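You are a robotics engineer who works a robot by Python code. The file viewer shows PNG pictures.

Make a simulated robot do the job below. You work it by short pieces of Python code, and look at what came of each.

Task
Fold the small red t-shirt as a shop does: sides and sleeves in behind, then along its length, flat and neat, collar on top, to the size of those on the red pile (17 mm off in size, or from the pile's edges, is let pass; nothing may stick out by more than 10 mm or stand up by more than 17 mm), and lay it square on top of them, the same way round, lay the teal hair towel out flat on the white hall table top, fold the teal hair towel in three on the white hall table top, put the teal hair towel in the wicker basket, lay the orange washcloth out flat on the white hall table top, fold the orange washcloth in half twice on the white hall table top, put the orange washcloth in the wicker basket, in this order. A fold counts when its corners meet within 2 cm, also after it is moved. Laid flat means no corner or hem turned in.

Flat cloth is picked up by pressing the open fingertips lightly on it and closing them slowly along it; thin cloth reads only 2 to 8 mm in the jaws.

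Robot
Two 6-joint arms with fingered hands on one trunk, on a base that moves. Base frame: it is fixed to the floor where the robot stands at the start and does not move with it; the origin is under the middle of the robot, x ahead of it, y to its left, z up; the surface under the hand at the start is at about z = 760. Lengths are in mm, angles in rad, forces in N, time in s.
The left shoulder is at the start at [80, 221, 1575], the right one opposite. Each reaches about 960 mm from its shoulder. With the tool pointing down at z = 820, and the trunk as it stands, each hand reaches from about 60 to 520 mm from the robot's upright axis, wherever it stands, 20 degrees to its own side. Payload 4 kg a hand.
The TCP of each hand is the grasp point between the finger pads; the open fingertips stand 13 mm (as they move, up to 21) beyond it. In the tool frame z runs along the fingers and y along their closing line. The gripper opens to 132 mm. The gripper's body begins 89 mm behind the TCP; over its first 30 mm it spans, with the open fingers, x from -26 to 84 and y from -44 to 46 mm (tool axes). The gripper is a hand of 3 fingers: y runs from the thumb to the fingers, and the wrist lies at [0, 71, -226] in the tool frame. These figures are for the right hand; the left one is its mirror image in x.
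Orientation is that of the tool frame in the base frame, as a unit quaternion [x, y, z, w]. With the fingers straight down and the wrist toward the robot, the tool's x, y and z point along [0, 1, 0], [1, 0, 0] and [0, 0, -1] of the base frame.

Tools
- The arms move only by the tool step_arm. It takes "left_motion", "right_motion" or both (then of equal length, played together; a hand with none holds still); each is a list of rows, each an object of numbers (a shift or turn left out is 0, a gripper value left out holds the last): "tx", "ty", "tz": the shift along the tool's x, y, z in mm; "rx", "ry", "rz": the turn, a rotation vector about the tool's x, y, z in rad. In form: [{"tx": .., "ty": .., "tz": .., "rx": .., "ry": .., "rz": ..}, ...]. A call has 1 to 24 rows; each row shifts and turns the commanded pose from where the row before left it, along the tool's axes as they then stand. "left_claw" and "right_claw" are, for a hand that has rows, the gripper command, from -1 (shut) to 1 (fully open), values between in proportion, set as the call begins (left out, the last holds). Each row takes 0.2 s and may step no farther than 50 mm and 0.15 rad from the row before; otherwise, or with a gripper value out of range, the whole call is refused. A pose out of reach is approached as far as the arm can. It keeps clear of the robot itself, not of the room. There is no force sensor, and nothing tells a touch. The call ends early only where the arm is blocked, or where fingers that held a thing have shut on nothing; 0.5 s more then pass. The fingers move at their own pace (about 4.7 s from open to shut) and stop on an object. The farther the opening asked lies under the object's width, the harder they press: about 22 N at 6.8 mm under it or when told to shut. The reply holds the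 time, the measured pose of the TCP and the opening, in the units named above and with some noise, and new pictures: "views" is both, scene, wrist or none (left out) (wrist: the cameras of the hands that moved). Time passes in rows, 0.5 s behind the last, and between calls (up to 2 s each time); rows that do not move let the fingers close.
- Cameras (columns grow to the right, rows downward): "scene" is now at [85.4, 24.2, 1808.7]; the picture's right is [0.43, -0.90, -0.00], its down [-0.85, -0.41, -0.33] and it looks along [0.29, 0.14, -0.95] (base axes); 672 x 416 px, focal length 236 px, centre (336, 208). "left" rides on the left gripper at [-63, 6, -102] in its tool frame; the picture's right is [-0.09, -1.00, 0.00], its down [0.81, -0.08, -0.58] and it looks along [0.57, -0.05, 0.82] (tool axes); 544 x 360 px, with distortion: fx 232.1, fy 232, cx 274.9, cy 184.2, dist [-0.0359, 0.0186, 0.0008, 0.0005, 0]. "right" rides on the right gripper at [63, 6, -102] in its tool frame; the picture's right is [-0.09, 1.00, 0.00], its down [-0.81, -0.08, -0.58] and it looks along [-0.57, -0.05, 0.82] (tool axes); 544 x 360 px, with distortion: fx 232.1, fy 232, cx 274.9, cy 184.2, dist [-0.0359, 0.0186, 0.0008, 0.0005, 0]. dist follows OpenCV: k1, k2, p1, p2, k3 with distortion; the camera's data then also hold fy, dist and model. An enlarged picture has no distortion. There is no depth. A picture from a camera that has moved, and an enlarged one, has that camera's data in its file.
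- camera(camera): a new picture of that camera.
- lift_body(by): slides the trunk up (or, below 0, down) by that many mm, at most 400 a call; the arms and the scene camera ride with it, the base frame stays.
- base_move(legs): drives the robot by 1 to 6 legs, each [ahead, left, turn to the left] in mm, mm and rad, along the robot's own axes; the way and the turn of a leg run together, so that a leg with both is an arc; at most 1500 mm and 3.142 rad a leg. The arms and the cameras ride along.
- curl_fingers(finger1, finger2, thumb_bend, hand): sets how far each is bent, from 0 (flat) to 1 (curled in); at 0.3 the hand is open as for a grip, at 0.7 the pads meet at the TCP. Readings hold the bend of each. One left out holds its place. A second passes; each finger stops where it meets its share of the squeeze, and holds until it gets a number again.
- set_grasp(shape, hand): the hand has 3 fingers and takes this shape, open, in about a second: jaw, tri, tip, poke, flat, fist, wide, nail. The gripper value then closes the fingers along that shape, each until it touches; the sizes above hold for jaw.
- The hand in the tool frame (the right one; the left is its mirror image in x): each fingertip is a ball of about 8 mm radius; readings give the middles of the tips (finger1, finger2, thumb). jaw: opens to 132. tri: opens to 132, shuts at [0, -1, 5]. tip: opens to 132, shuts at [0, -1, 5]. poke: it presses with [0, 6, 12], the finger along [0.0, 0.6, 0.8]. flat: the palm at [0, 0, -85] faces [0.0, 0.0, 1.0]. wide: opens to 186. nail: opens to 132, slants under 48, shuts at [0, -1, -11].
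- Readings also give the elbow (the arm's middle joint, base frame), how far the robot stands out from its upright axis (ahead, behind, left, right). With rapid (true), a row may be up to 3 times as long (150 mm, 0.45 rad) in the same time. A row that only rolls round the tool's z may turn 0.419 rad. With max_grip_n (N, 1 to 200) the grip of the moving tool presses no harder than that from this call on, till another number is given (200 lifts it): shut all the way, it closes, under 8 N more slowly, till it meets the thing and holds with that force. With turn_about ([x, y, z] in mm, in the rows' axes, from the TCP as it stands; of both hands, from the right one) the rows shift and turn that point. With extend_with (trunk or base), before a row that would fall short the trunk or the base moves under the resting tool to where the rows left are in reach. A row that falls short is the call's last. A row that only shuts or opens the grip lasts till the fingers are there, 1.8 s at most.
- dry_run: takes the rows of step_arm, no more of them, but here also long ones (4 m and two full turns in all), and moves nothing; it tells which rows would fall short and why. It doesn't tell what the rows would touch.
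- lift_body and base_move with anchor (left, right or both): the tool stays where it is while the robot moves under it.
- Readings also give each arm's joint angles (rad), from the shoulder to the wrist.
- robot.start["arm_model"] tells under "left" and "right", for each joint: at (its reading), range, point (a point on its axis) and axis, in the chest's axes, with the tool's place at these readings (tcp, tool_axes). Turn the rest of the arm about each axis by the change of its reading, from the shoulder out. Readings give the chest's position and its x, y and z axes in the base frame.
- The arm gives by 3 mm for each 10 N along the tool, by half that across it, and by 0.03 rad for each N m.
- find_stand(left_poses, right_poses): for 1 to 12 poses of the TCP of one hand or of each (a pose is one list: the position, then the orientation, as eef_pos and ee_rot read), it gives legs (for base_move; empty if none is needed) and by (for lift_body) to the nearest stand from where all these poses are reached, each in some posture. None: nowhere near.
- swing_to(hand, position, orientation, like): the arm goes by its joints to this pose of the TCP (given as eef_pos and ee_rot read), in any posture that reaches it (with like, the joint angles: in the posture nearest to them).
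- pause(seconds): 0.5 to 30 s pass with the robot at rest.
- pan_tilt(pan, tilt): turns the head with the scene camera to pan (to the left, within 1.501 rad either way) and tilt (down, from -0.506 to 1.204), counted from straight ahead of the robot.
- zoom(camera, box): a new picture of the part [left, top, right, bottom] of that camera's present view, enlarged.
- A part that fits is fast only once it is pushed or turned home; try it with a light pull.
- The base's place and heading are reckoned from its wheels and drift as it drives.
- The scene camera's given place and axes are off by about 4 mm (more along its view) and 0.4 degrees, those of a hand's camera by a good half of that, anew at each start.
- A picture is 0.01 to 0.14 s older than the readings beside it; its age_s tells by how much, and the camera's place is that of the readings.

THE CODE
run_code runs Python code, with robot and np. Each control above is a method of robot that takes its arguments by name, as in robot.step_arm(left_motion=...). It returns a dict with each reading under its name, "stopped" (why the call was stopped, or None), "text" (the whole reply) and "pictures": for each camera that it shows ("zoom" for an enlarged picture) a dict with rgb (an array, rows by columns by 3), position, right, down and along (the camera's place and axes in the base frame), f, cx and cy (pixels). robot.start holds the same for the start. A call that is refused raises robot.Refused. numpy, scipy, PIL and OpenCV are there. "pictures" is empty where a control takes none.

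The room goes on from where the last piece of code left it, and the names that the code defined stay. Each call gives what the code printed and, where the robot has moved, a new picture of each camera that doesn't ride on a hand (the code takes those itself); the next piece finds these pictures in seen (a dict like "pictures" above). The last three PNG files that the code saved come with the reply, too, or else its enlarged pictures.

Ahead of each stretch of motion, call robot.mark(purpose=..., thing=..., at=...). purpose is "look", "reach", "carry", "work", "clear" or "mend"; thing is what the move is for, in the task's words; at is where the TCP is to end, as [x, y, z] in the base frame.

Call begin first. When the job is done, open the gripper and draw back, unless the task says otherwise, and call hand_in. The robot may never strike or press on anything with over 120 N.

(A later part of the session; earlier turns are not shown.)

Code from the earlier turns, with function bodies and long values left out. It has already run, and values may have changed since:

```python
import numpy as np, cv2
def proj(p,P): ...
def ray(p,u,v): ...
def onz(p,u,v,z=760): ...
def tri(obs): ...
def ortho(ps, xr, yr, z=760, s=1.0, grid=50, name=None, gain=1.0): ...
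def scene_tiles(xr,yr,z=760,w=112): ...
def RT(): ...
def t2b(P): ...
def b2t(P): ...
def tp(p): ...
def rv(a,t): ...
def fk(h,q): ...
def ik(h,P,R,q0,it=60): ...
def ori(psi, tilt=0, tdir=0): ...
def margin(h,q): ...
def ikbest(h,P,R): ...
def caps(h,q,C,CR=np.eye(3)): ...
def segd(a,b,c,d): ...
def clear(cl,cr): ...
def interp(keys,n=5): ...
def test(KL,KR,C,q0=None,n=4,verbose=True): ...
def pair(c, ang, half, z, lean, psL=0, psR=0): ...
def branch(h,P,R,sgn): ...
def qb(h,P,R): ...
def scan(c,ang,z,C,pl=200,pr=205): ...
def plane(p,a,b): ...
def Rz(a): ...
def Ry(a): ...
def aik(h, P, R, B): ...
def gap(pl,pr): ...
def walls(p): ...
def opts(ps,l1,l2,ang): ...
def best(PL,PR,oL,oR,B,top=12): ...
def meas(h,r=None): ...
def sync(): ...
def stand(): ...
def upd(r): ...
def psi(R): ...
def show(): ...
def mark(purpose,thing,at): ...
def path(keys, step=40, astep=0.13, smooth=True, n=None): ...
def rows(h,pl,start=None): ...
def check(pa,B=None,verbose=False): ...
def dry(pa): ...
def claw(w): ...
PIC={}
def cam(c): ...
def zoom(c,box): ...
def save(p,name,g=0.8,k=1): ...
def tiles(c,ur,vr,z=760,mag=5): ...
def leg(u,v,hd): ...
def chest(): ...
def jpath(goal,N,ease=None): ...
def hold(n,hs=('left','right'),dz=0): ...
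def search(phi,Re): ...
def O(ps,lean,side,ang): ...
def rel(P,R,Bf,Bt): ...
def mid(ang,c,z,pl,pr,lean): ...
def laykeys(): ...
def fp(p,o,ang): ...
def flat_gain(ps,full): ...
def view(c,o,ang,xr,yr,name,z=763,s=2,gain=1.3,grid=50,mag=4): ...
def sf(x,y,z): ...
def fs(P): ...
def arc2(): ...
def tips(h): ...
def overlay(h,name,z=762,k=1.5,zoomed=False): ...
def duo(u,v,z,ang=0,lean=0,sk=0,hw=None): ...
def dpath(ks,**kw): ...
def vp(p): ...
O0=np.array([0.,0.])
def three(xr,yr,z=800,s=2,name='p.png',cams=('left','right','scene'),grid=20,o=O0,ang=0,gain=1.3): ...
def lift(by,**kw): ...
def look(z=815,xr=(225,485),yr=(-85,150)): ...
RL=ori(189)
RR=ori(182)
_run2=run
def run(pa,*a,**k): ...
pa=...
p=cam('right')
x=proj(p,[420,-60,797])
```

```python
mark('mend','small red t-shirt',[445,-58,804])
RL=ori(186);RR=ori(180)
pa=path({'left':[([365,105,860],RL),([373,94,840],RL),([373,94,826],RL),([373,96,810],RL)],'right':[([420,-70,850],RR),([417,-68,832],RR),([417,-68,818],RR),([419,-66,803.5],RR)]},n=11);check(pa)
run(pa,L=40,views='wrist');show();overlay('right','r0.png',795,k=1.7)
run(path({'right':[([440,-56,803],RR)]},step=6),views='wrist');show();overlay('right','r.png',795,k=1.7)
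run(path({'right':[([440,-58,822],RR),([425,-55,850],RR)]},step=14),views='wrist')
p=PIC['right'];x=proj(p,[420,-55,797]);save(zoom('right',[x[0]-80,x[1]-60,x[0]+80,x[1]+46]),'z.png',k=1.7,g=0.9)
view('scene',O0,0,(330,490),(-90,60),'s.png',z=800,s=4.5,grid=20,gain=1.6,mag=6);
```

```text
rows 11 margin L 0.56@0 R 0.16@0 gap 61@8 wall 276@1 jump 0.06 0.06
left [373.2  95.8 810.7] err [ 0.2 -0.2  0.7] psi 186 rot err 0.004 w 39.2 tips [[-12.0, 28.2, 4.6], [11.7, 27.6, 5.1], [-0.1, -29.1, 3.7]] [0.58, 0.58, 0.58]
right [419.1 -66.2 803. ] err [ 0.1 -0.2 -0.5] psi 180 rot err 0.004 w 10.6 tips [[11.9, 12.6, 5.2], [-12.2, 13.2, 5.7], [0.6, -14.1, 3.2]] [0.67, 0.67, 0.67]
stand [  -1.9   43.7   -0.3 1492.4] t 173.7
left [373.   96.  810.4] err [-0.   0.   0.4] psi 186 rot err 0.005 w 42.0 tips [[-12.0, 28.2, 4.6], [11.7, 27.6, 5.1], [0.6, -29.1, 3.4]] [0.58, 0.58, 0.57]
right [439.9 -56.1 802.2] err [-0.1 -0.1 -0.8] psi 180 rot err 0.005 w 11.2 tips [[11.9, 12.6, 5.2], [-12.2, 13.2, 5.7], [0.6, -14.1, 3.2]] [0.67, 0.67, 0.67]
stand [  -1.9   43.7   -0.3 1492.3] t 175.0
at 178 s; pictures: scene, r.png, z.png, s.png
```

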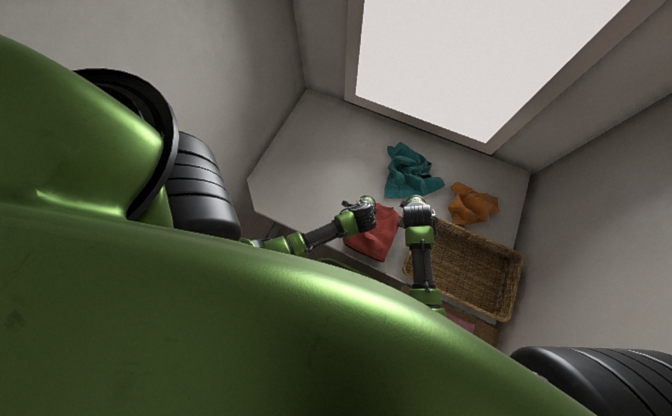

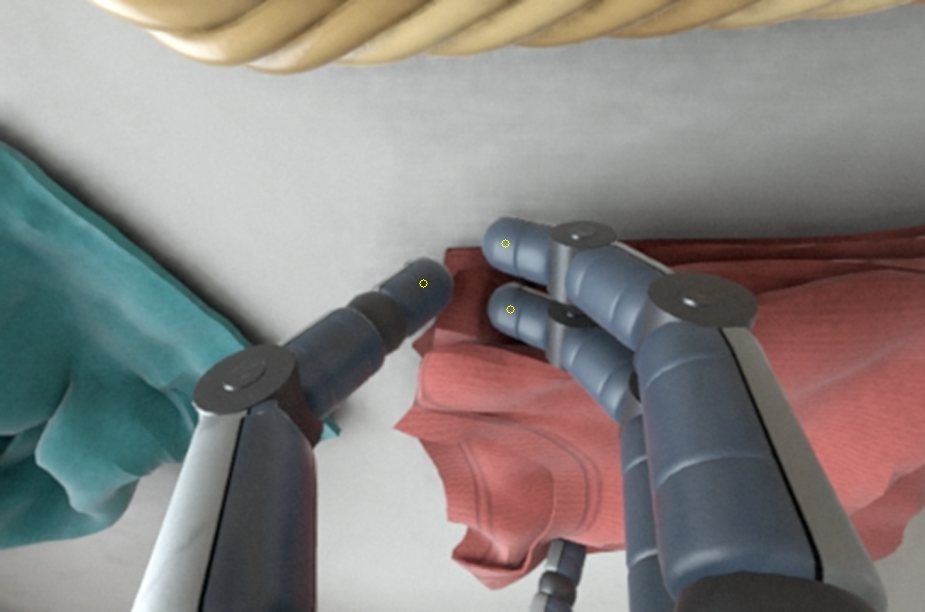

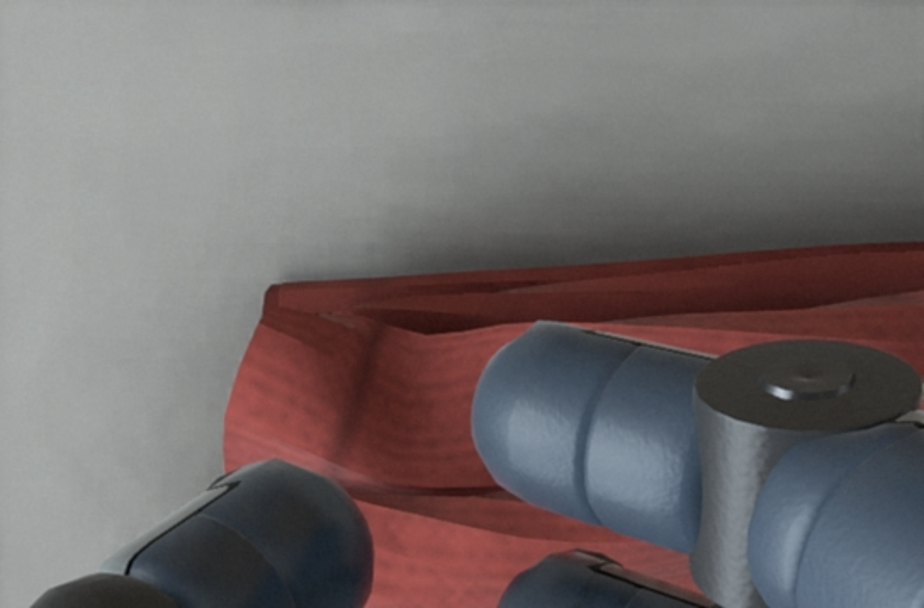

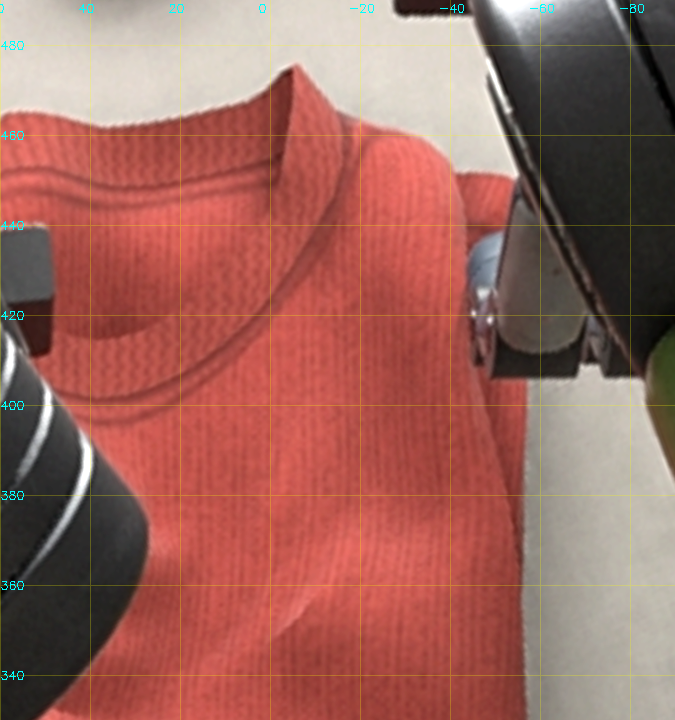

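```python
mark('work','small red t-shirt',[373,108,812])
RR=ori(180)
pa=path({'left':[([373,96,814],RL),([373,97,816],RL)],'right':[([422,-27,842],RR),([421,-25,820],RR)]},step=12);check(pa);run(pa)
pa=path({'left':[([373,108,813],RL),([373,108,810],RL)],'right':[([421,-37,811],RR),([421,-38,806],RR)]},step=4);run(pa,views='wrist');show()
pa=path({'left':[([373,108,838],RL),([375,150,880],ori(186,12,90))],'right':[([421,-38,838],RR),([410,-78,885],ori(178,12,-90))]},step=18);check(pa)
run(pa,views='wrist');look(808)
```

```text
rows 5 margin L 0.83@4 R 0.44@0 gap 24@4 wall 297@4 jump 0.00 0.04
left [373.  108.2 810.7] err [-0.   0.2  0.7] psi 186 rot err 0.005 w 31.1 tips [[-12.9, 22.4, 4.9], [12.2, 22.2, 5.0], [-0.1, -24.9, 4.1]] [0.61, 0.61, 0.6]
right [421.1 -36.9 807.1] err [0.1 1.1 1.1] psi 180 rot err 0.005 w 8.4 tips [[11.7, 12.7, 6.6], [-12.0, 11.9, 4.7], [0.6, -14.1, 3.2]] [0.67, 0.67, 0.68]
stand [  -1.9   43.7   -0.3 1492.4] t 181.4
rows 6 margin L 0.40@5 R 0.18@5 gap 47@1 wall 287@3 jump 0.13 0.12
at 184 s; pictures: scene, p.png, s.png
```

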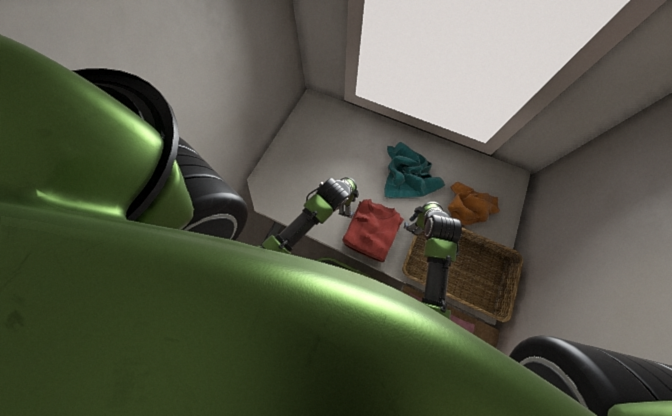

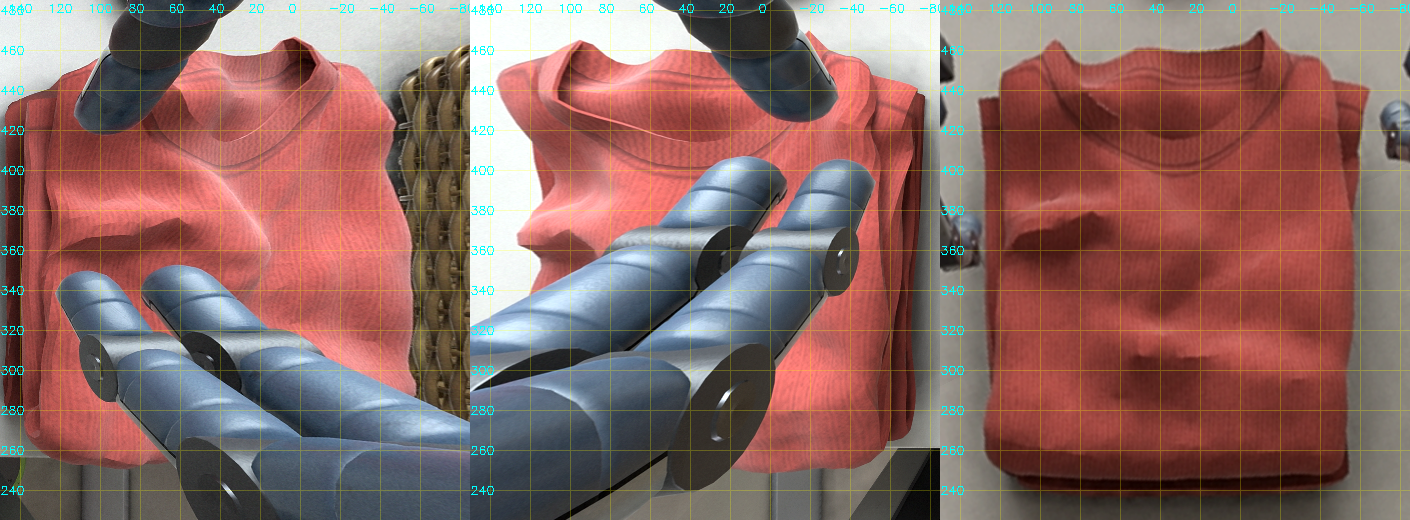

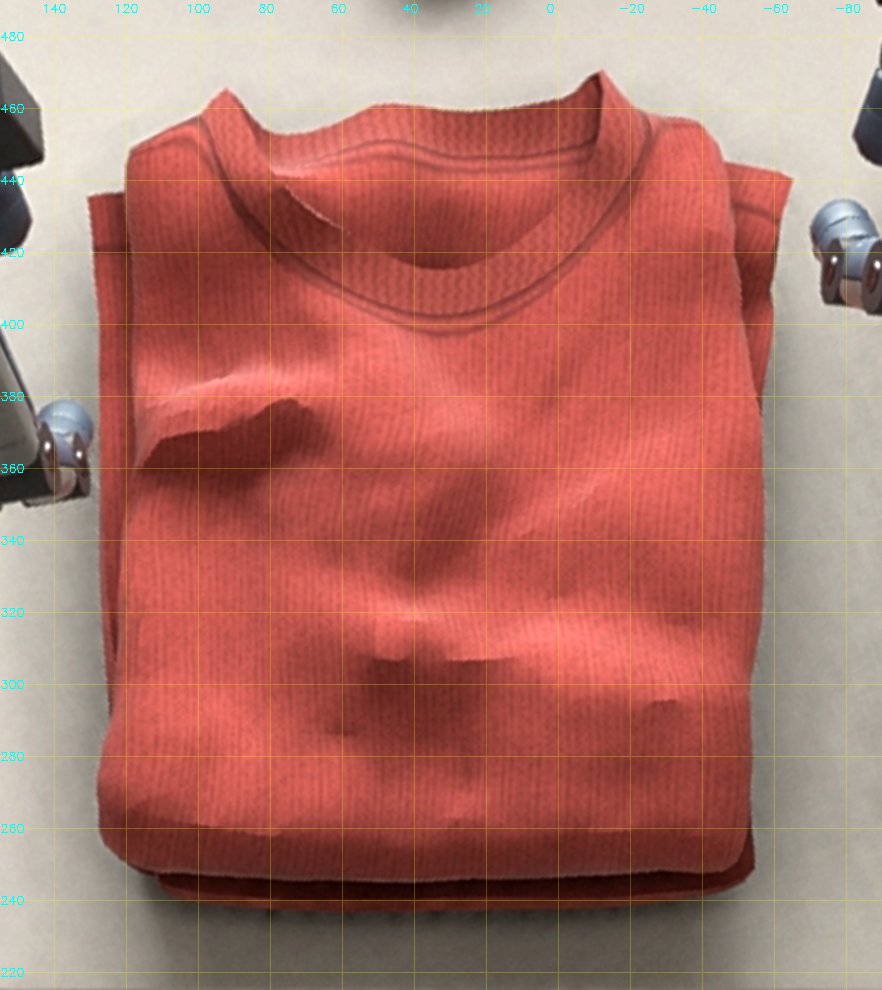

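```python
mark('work','small red t-shirt',[408,136,804])
RL=ori(169);RR=ori(181)
pa=path({'left':[([400,158,845],ori(175,4,90)),([408,154,804],RL)],'right':[([440,-90,850],ori(180,3,-90)),([443,-92,799],RR)]},step=16);check(pa)
run(pa,L=30,views='wrist');show();print(tips('left'),tips('right'))
overlay('left','l.png',795,k=1.7);overlay('right','r.png',792,k=1.7)
```

```text
rows 7 margin L 0.10@6 R 0.17@0 gap 158@6 wall 300@0 jump 0.07 0.06
left [408.3 153.6 804.4] err [ 0.3 -0.4  0.4] psi 169 rot err 0.003 w 28.6 tips [[-12.4, 22.8, 5.9], [12.0, 22.9, 5.4], [0.2, -23.7, 3.7]] [0.61, 0.61, 0.61]
right [442.3 -91.8 798.6] err [-0.7  0.2 -0.4] psi 181 rot err 0.003 w 9.0 tips [[11.8, 12.8, 5.0], [-11.8, 12.8, 6.7], [0.6, -14.1, 3.2]] [0.67, 0.67, 0.67]
stand [  -1.9   43.7   -0.3 1492.3] t 186.1
[[388.2 170.  798.4]
 [383.6 146.1 799. ]
 [431.5 148.9 800.7]] [[ 429.7 -103.8  793.6]
 [ 429.3  -80.2  791.9]
 [ 456.4  -92.1  795.4]]
at 186 s; pictures: scene, l.png, r.png
```

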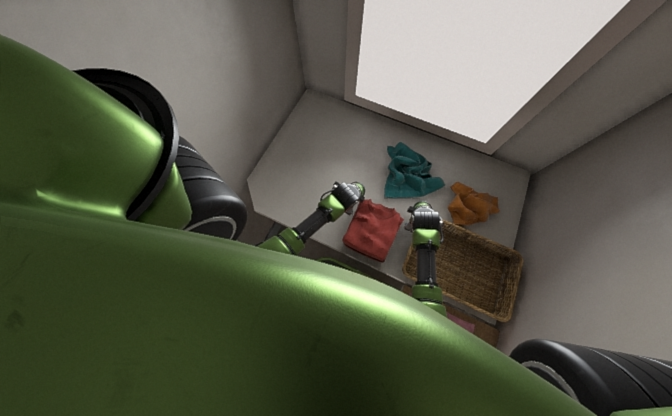

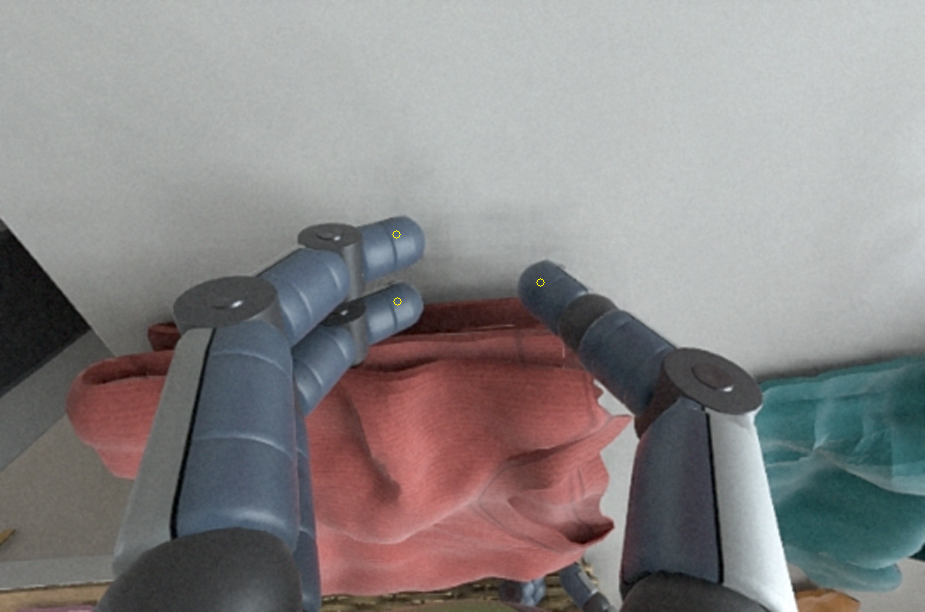

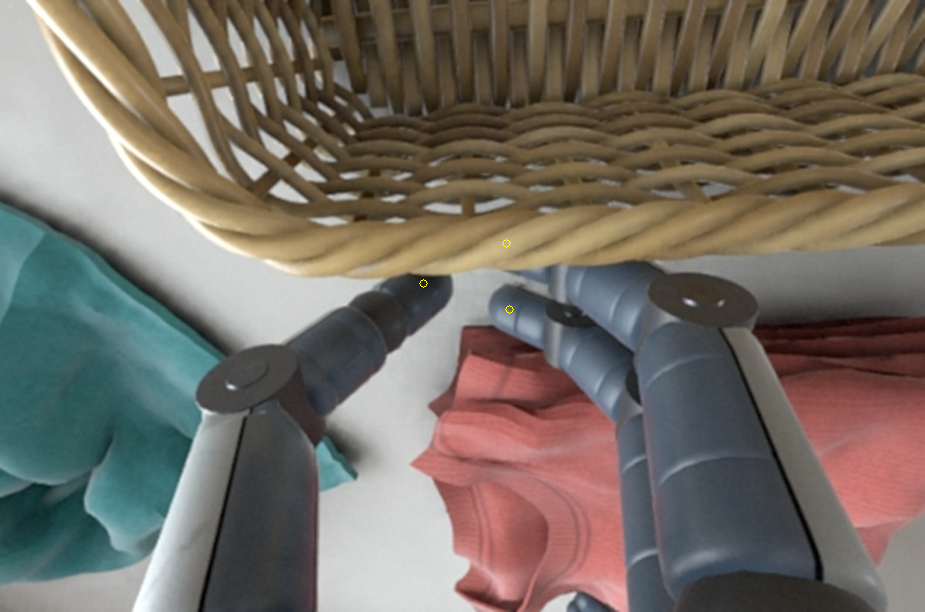

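```python
pa=path({'left':[([408,143,804],RL),([408,134,805],RL)],'right':[([443,-78,799],RR),([444,-65,800.5],RR)]},step=5);check(pa)
run(pa,views='wrist');show();overlay('left','l.png',795,k=1.7);overlay('right','r.png',792,k=1.7)
pa=path({'left':[([408,137,828],ori(172)),([395,150,875],ori(183,12,90))],'right':[([444,-68,828],RR),([430,-80,880],ori(178,12,-90))]},step=18);check(pa)
run(pa,views='wrist');view('scene',O0,0,(215,490),(-90,155),'s.png',z=805,s=3.6,grid=20,gain=1.6,mag=6);
```

```text
rows 6 margin L 0.12@0 R 0.27@0 gap 111@5 wall 309@5 jump 0.02 0.02
left [408.4 134.2 805.1] err [0.4 0.2 0.1] psi 169 rot err 0.004 w 28.6 tips [[-12.4, 22.8, 5.9], [12.0, 22.9, 5.4], [0.2, -23.7, 3.7]] [0.61, 0.61, 0.61]
right [444.2 -64.3 800.3] err [ 0.2  0.7 -0.2] psi 181 rot err 0.003 w 9.0 tips [[11.8, 12.8, 5.0], [-11.8, 12.8, 6.7], [0.6, -14.1, 3.2]] [0.67, 0.67, 0.67]
stand [  -1.9   43.7   -0.3 1492.3] t 187.9
rows 5 margin L 0.23@0 R 0.15@4 gap 114@0 wall 305@3 jump 0.06 0.09
at 190 s; pictures: scene, l.png, r.png, s.png
```

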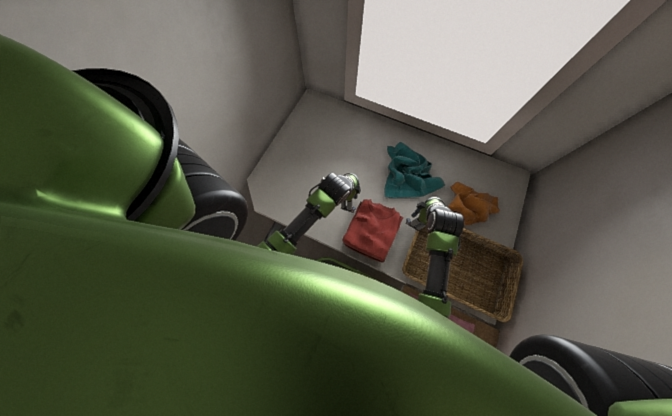

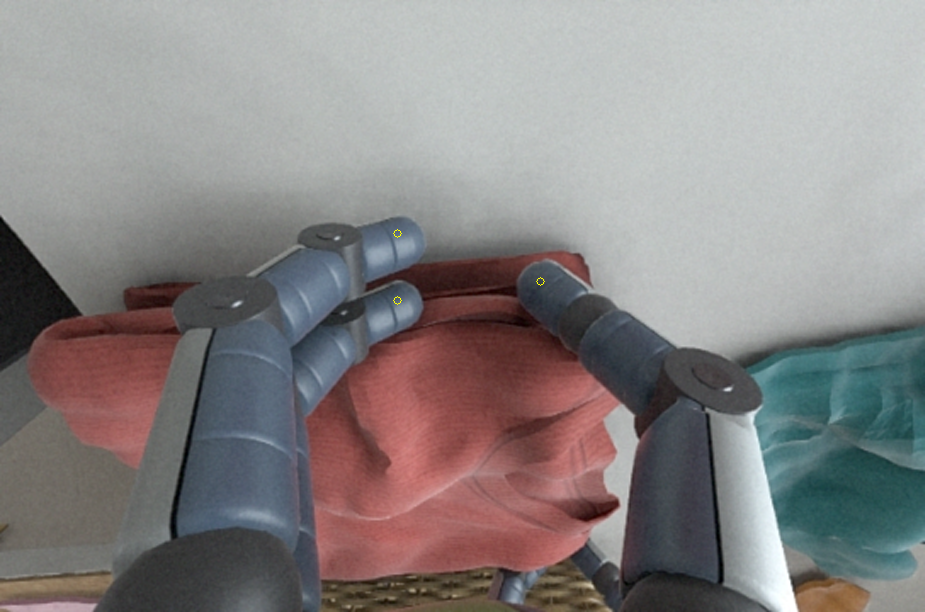

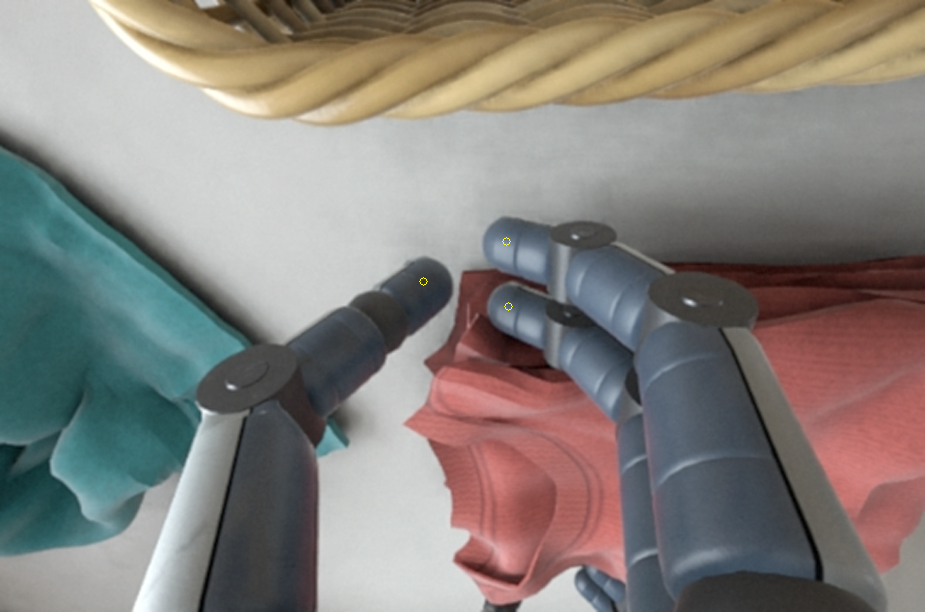

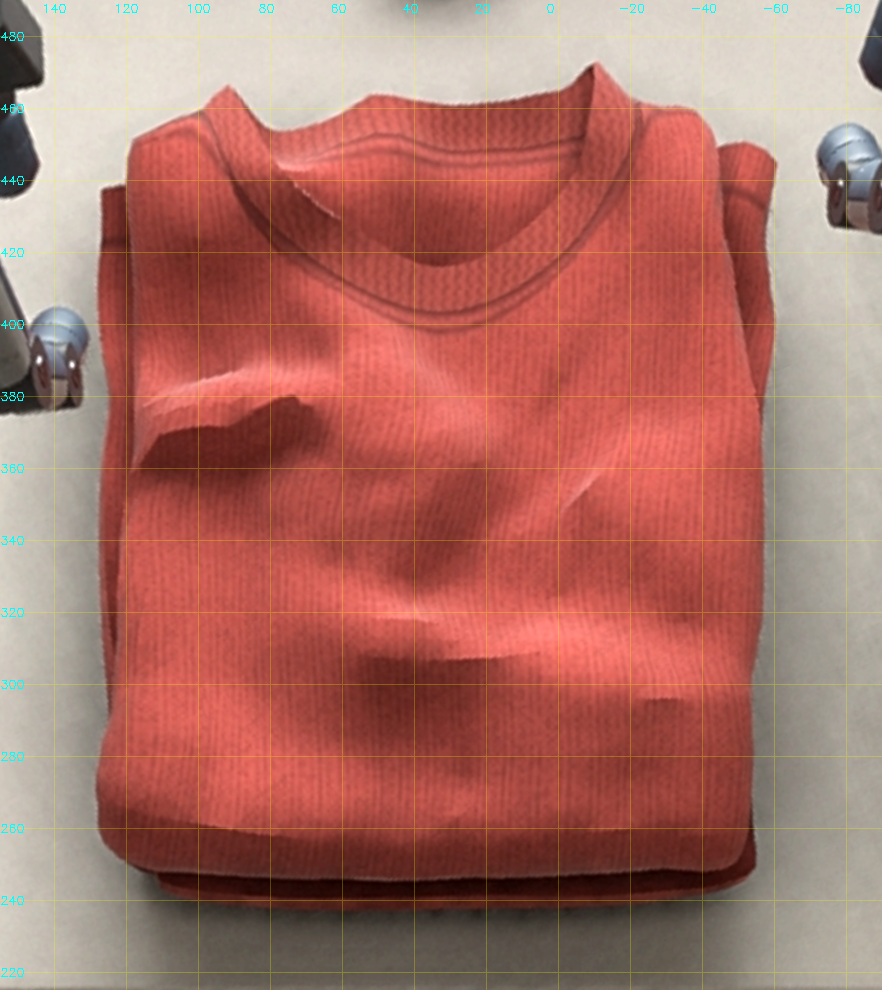

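```python
mark('work','small red t-shirt',[408,97,809])
RL=ori(186);RR=ori(183)
pa=path({'left':[([405,108,858],ori(186,3,90)),([408,97,843],RL),([408,97,826],RL),([409,97,810],RL)],'right':[([430,-38,858],ori(182,3,-90)),([430,-26,842],RR),([430,-27,824],RR),([430,-29,810],RR)]},n=11);check(pa)
run(pa,L=56,R=26,views='wrist');show()
save(PIC['left'],'l.png',k=1.6)
pa=path({'left':[([409,97,842],RL),([360,60,850],ori(187)),([335,40,843],ori(188)),([335,40,826],ori(188)),([335,40,811],ori(188))],'right':[([430,-29,842],RR),([440,-70,875],ori(180,6,-90)),([445,-100,900],ori(176,10,-90)),([445,-104,904],ori(176,10,-90)),([445,-105,905],ori(176,10,-90))]},step=15);check(pa)
run(pa,L=40,views='wrist');show()
pa=path({'left':[([335,40,840],ori(188)),([380,150,880],ori(188,12,90))]},step=20);check(pa)
run(pa,views='wrist');look(808)
```

```text
rows 11 margin L 0.38@0 R 0.20@0 gap 21@7 wall 301@1 jump 0.07 0.05
left [409.   96.9 810.5] err [ 0.  -0.1  0.5] psi 186 rot err 0.005 w 54.9 tips [[-11.7, 35.6, 6.2], [12.2, 36.3, 6.0], [-0.4, -37.0, 4.4]] [0.53, 0.53, 0.54]
right [429.8 -28.3 809.8] err [-0.2  0.7 -0.2] psi 183 rot err 0.003 w 25.2 tips [[12.0, 20.9, 5.1], [-11.7, 20.7, 5.3], [-0.2, -22.0, 3.9]] [0.62, 0.62, 0.63]
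stand [  -1.9   43.7   -0.3 1492.4] t 192.4
rows 12 margin L 0.71@1 R 0.12@11 gap 24@1 wall 295@8 jump 0.06 0.06
left [334.9  39.4 811.8] err [-0.1 -0.6  0.8] psi 188 rot err 0.003 w 38.9 tips [[-12.7, 27.6, 5.6], [12.3, 26.7, 4.6], [0.2, -29.4, 4.0]] [0.58, 0.58, 0.58]
right [ 445.  -104.4  904.8] err [ 0.   0.6 -0.2] psi 176 rot err 0.004 w 26.0 tips [[12.0, 20.9, 5.1], [-11.7, 20.7, 5.3], [-0.2, -22.0, 3.9]] [0.62, 0.62, 0.63]
stand [  -1.9   43.7   -0.3 1492.4] t 195.5
rows 8 margin L 0.45@7 R 0.12@0 gap 100@0 wall 277@4 jump 0.18 0.00
at 198 s; pictures: scene, l.png, p.png, s.png
```

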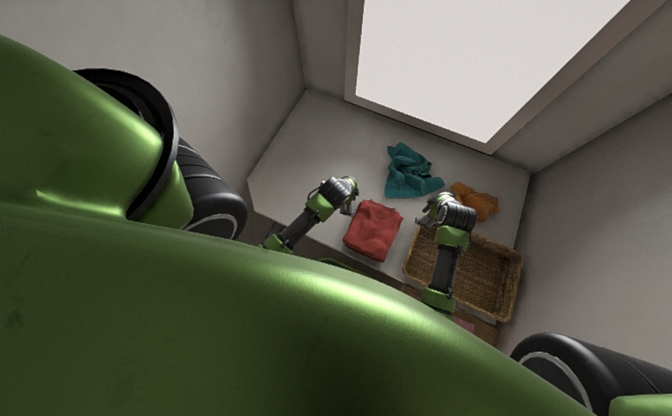

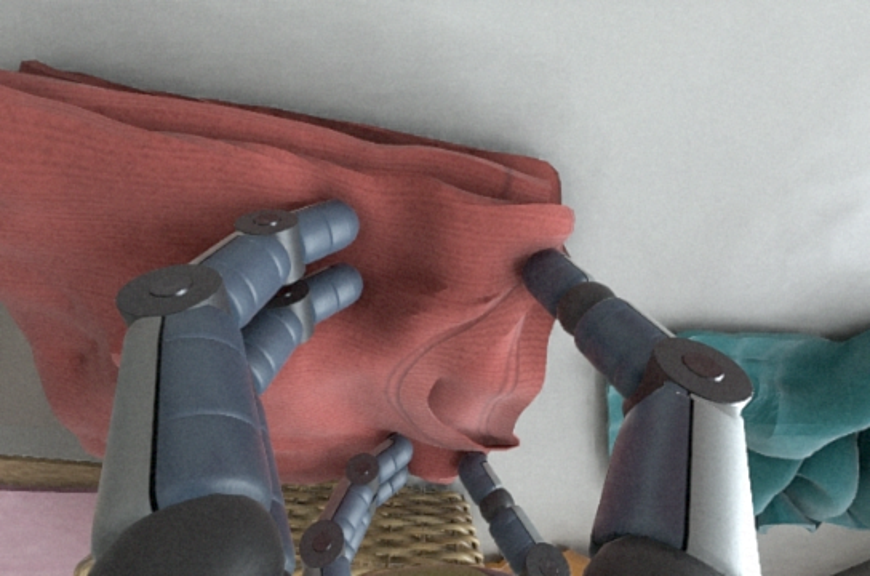

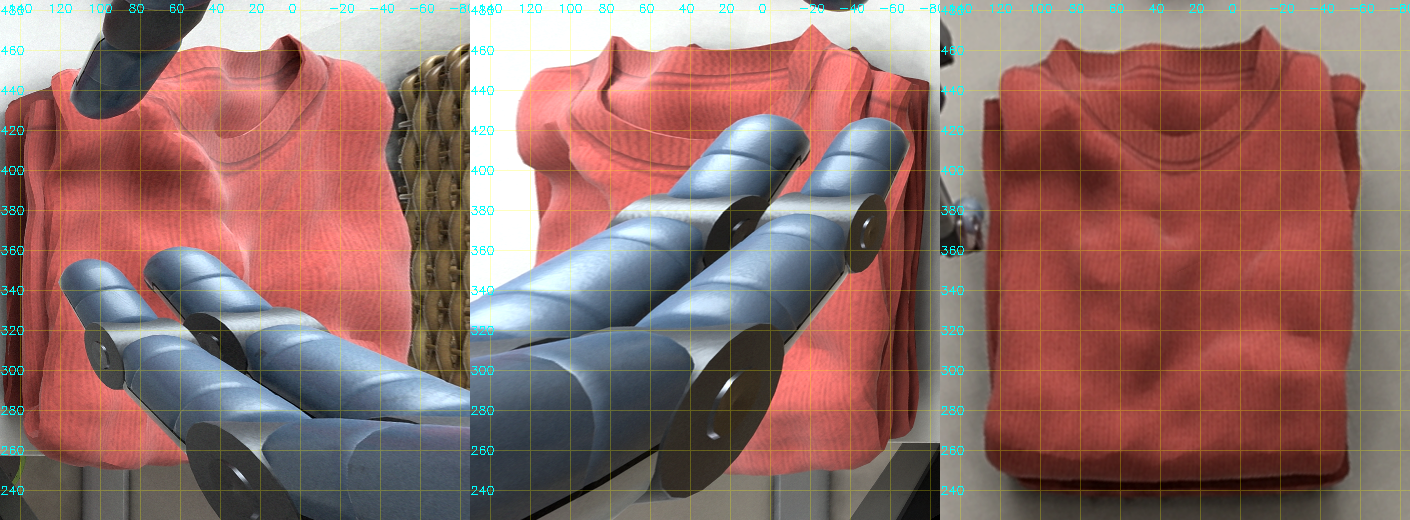

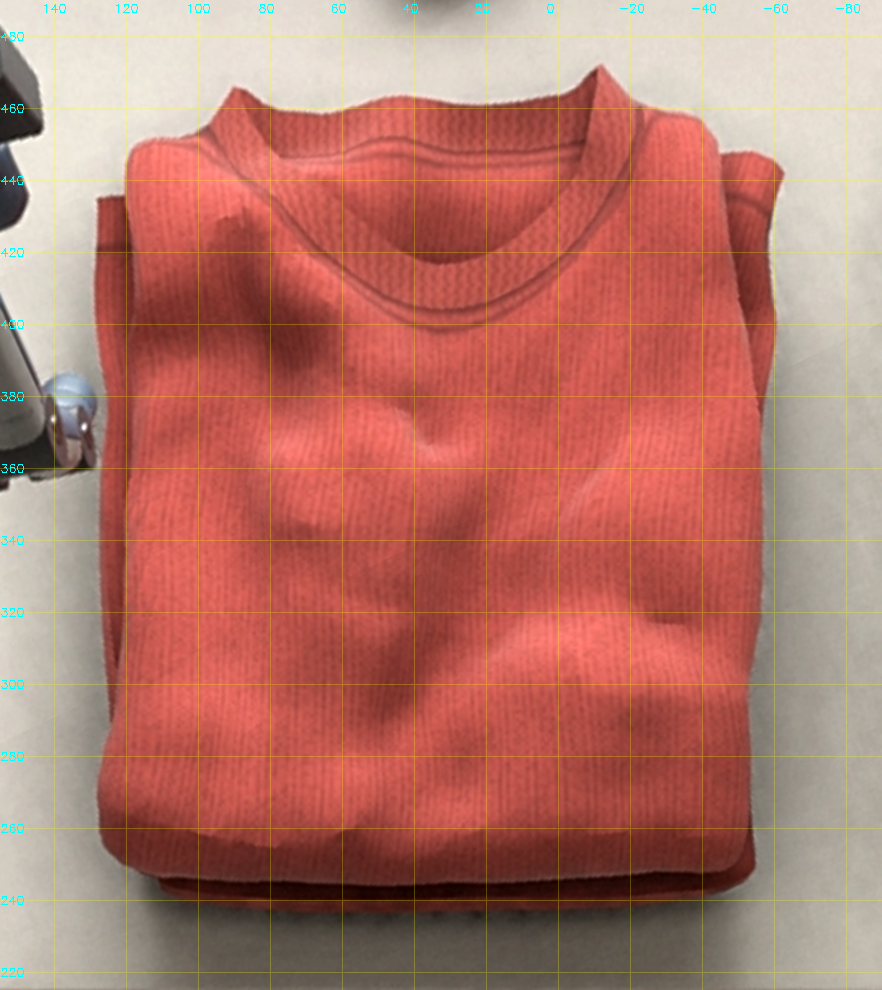

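```python
import time
show()
p=cam('scene'); save(p,'s.png',1.0,2)
```

```text
left [380.5 149.8 880.6] err [ 0.5 -0.2  0.6] psi 187 rot err 0.009 w 40.0 tips [[-12.7, 27.6, 5.6], [12.3, 26.7, 4.6], [-0.4, -29.7, 4.3]] [0.58, 0.58, 0.58]
right [ 444.9 -104.2  904.8] err [-0.1  0.8 -0.2] psi 176 rot err 0.004 w 26.0 tips [[12.0, 20.9, 5.1], [-11.7, 20.7, 5.3], [-0.2, -22.0, 3.9]] [0.62, 0.62, 0.63]
stand [  -1.9   43.7   -0.3 1492.3] t 198.0
at 198 s; pictures: s.png
```

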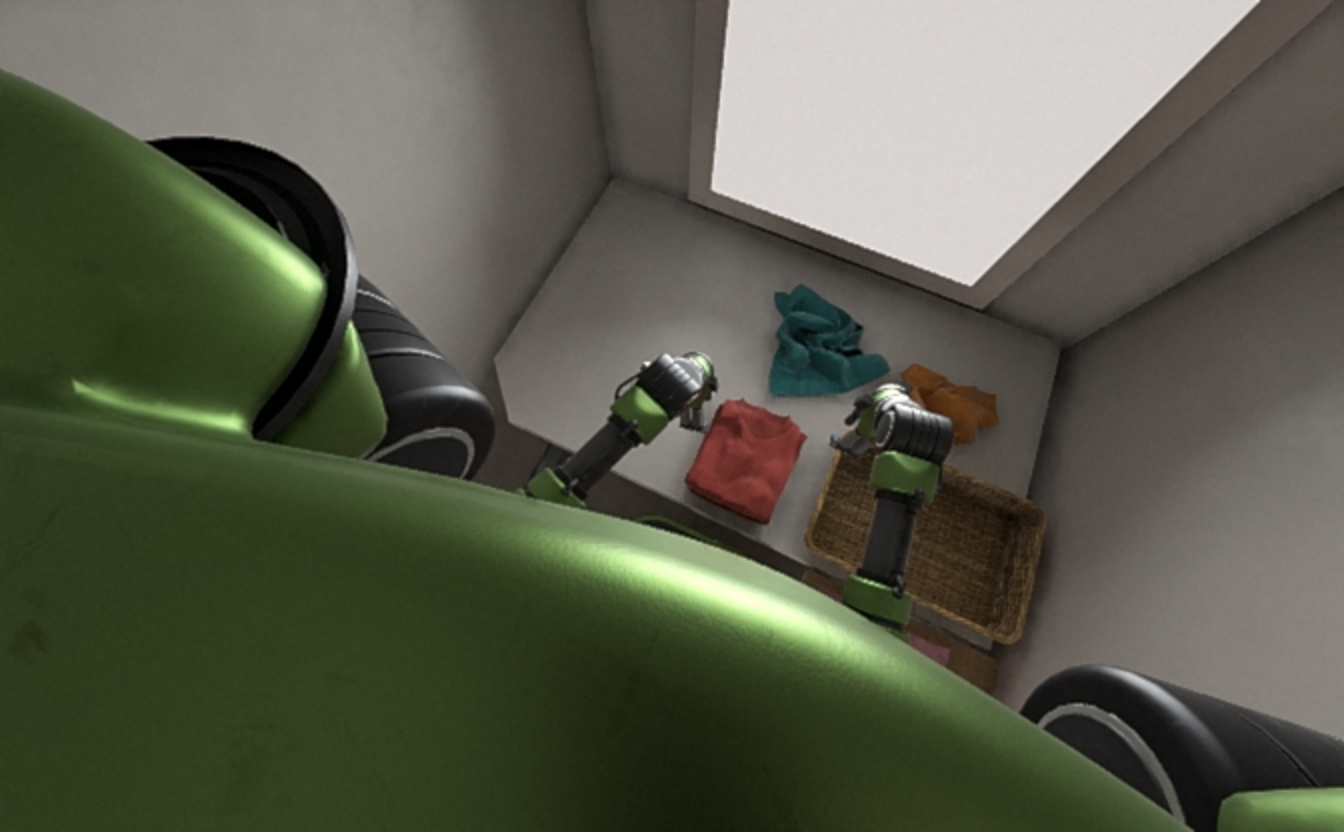

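```python
save(cam('left'),'l.png',0.8,2); save(cam('right'),'r.png',0.8,2)
view('scene',np.array([0.,0.]),0,(480,900),(-480,200),'t.png',z=775,s=2,gain=1.6)
```

```text
at 198 s; pictures: l.png, r.png, t.png
```

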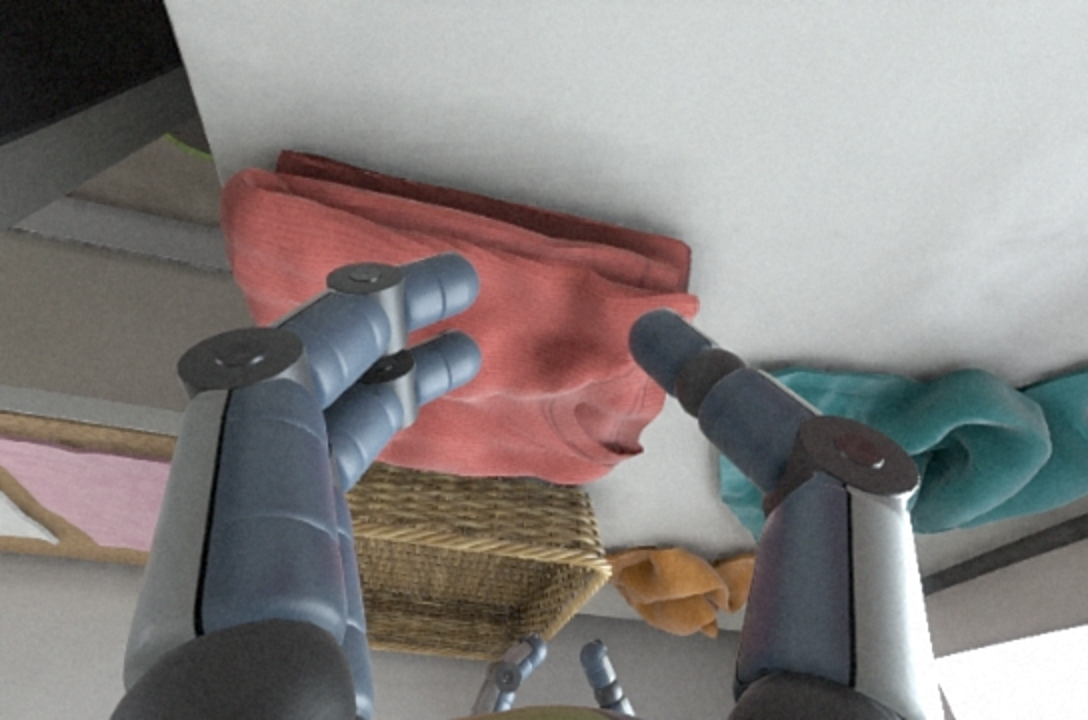

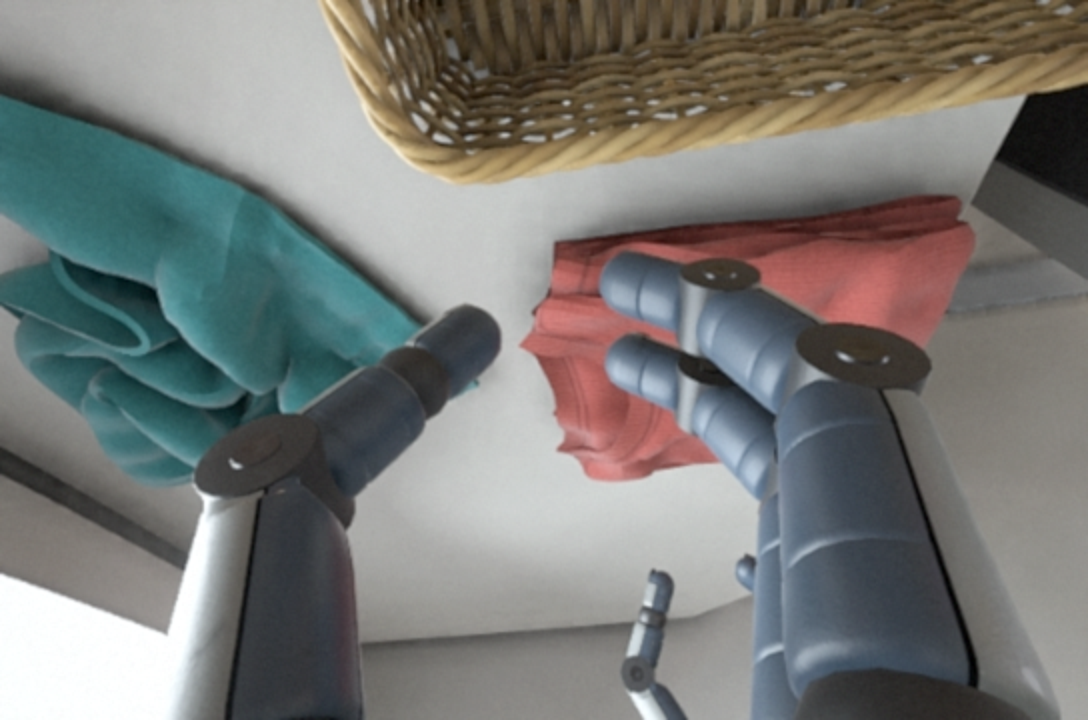

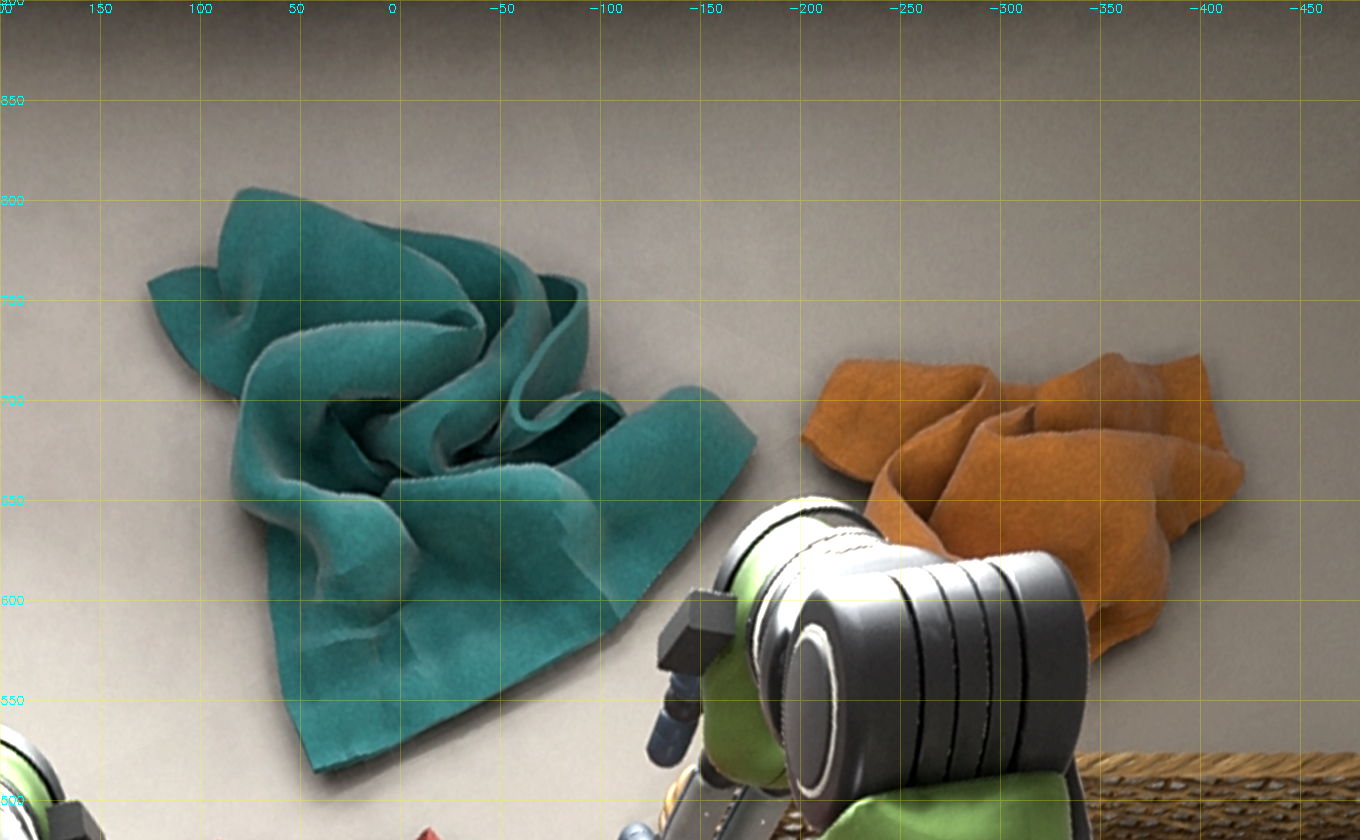

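```python
zl=zoom('left',[100,60,370,260]); save(zl,'l.png',0.9,2)
zr=zoom('right',[250,80,500,260]); save(zr,'r.png',0.9,2)
view('scene',np.array([0.,0.]),0,(220,490),(-90,160),'t.png',z=808,s=3,gain=1.7,grid=20,mag=6)
print(zl['position'],zr['position'],zl['rgb'].shape)
```

```text
[365.8 231.3 966.8] [ 434.9 -183.5  993.6] (358, 544, 3)
at 198 s; pictures: l.png, r.png, t.png
```

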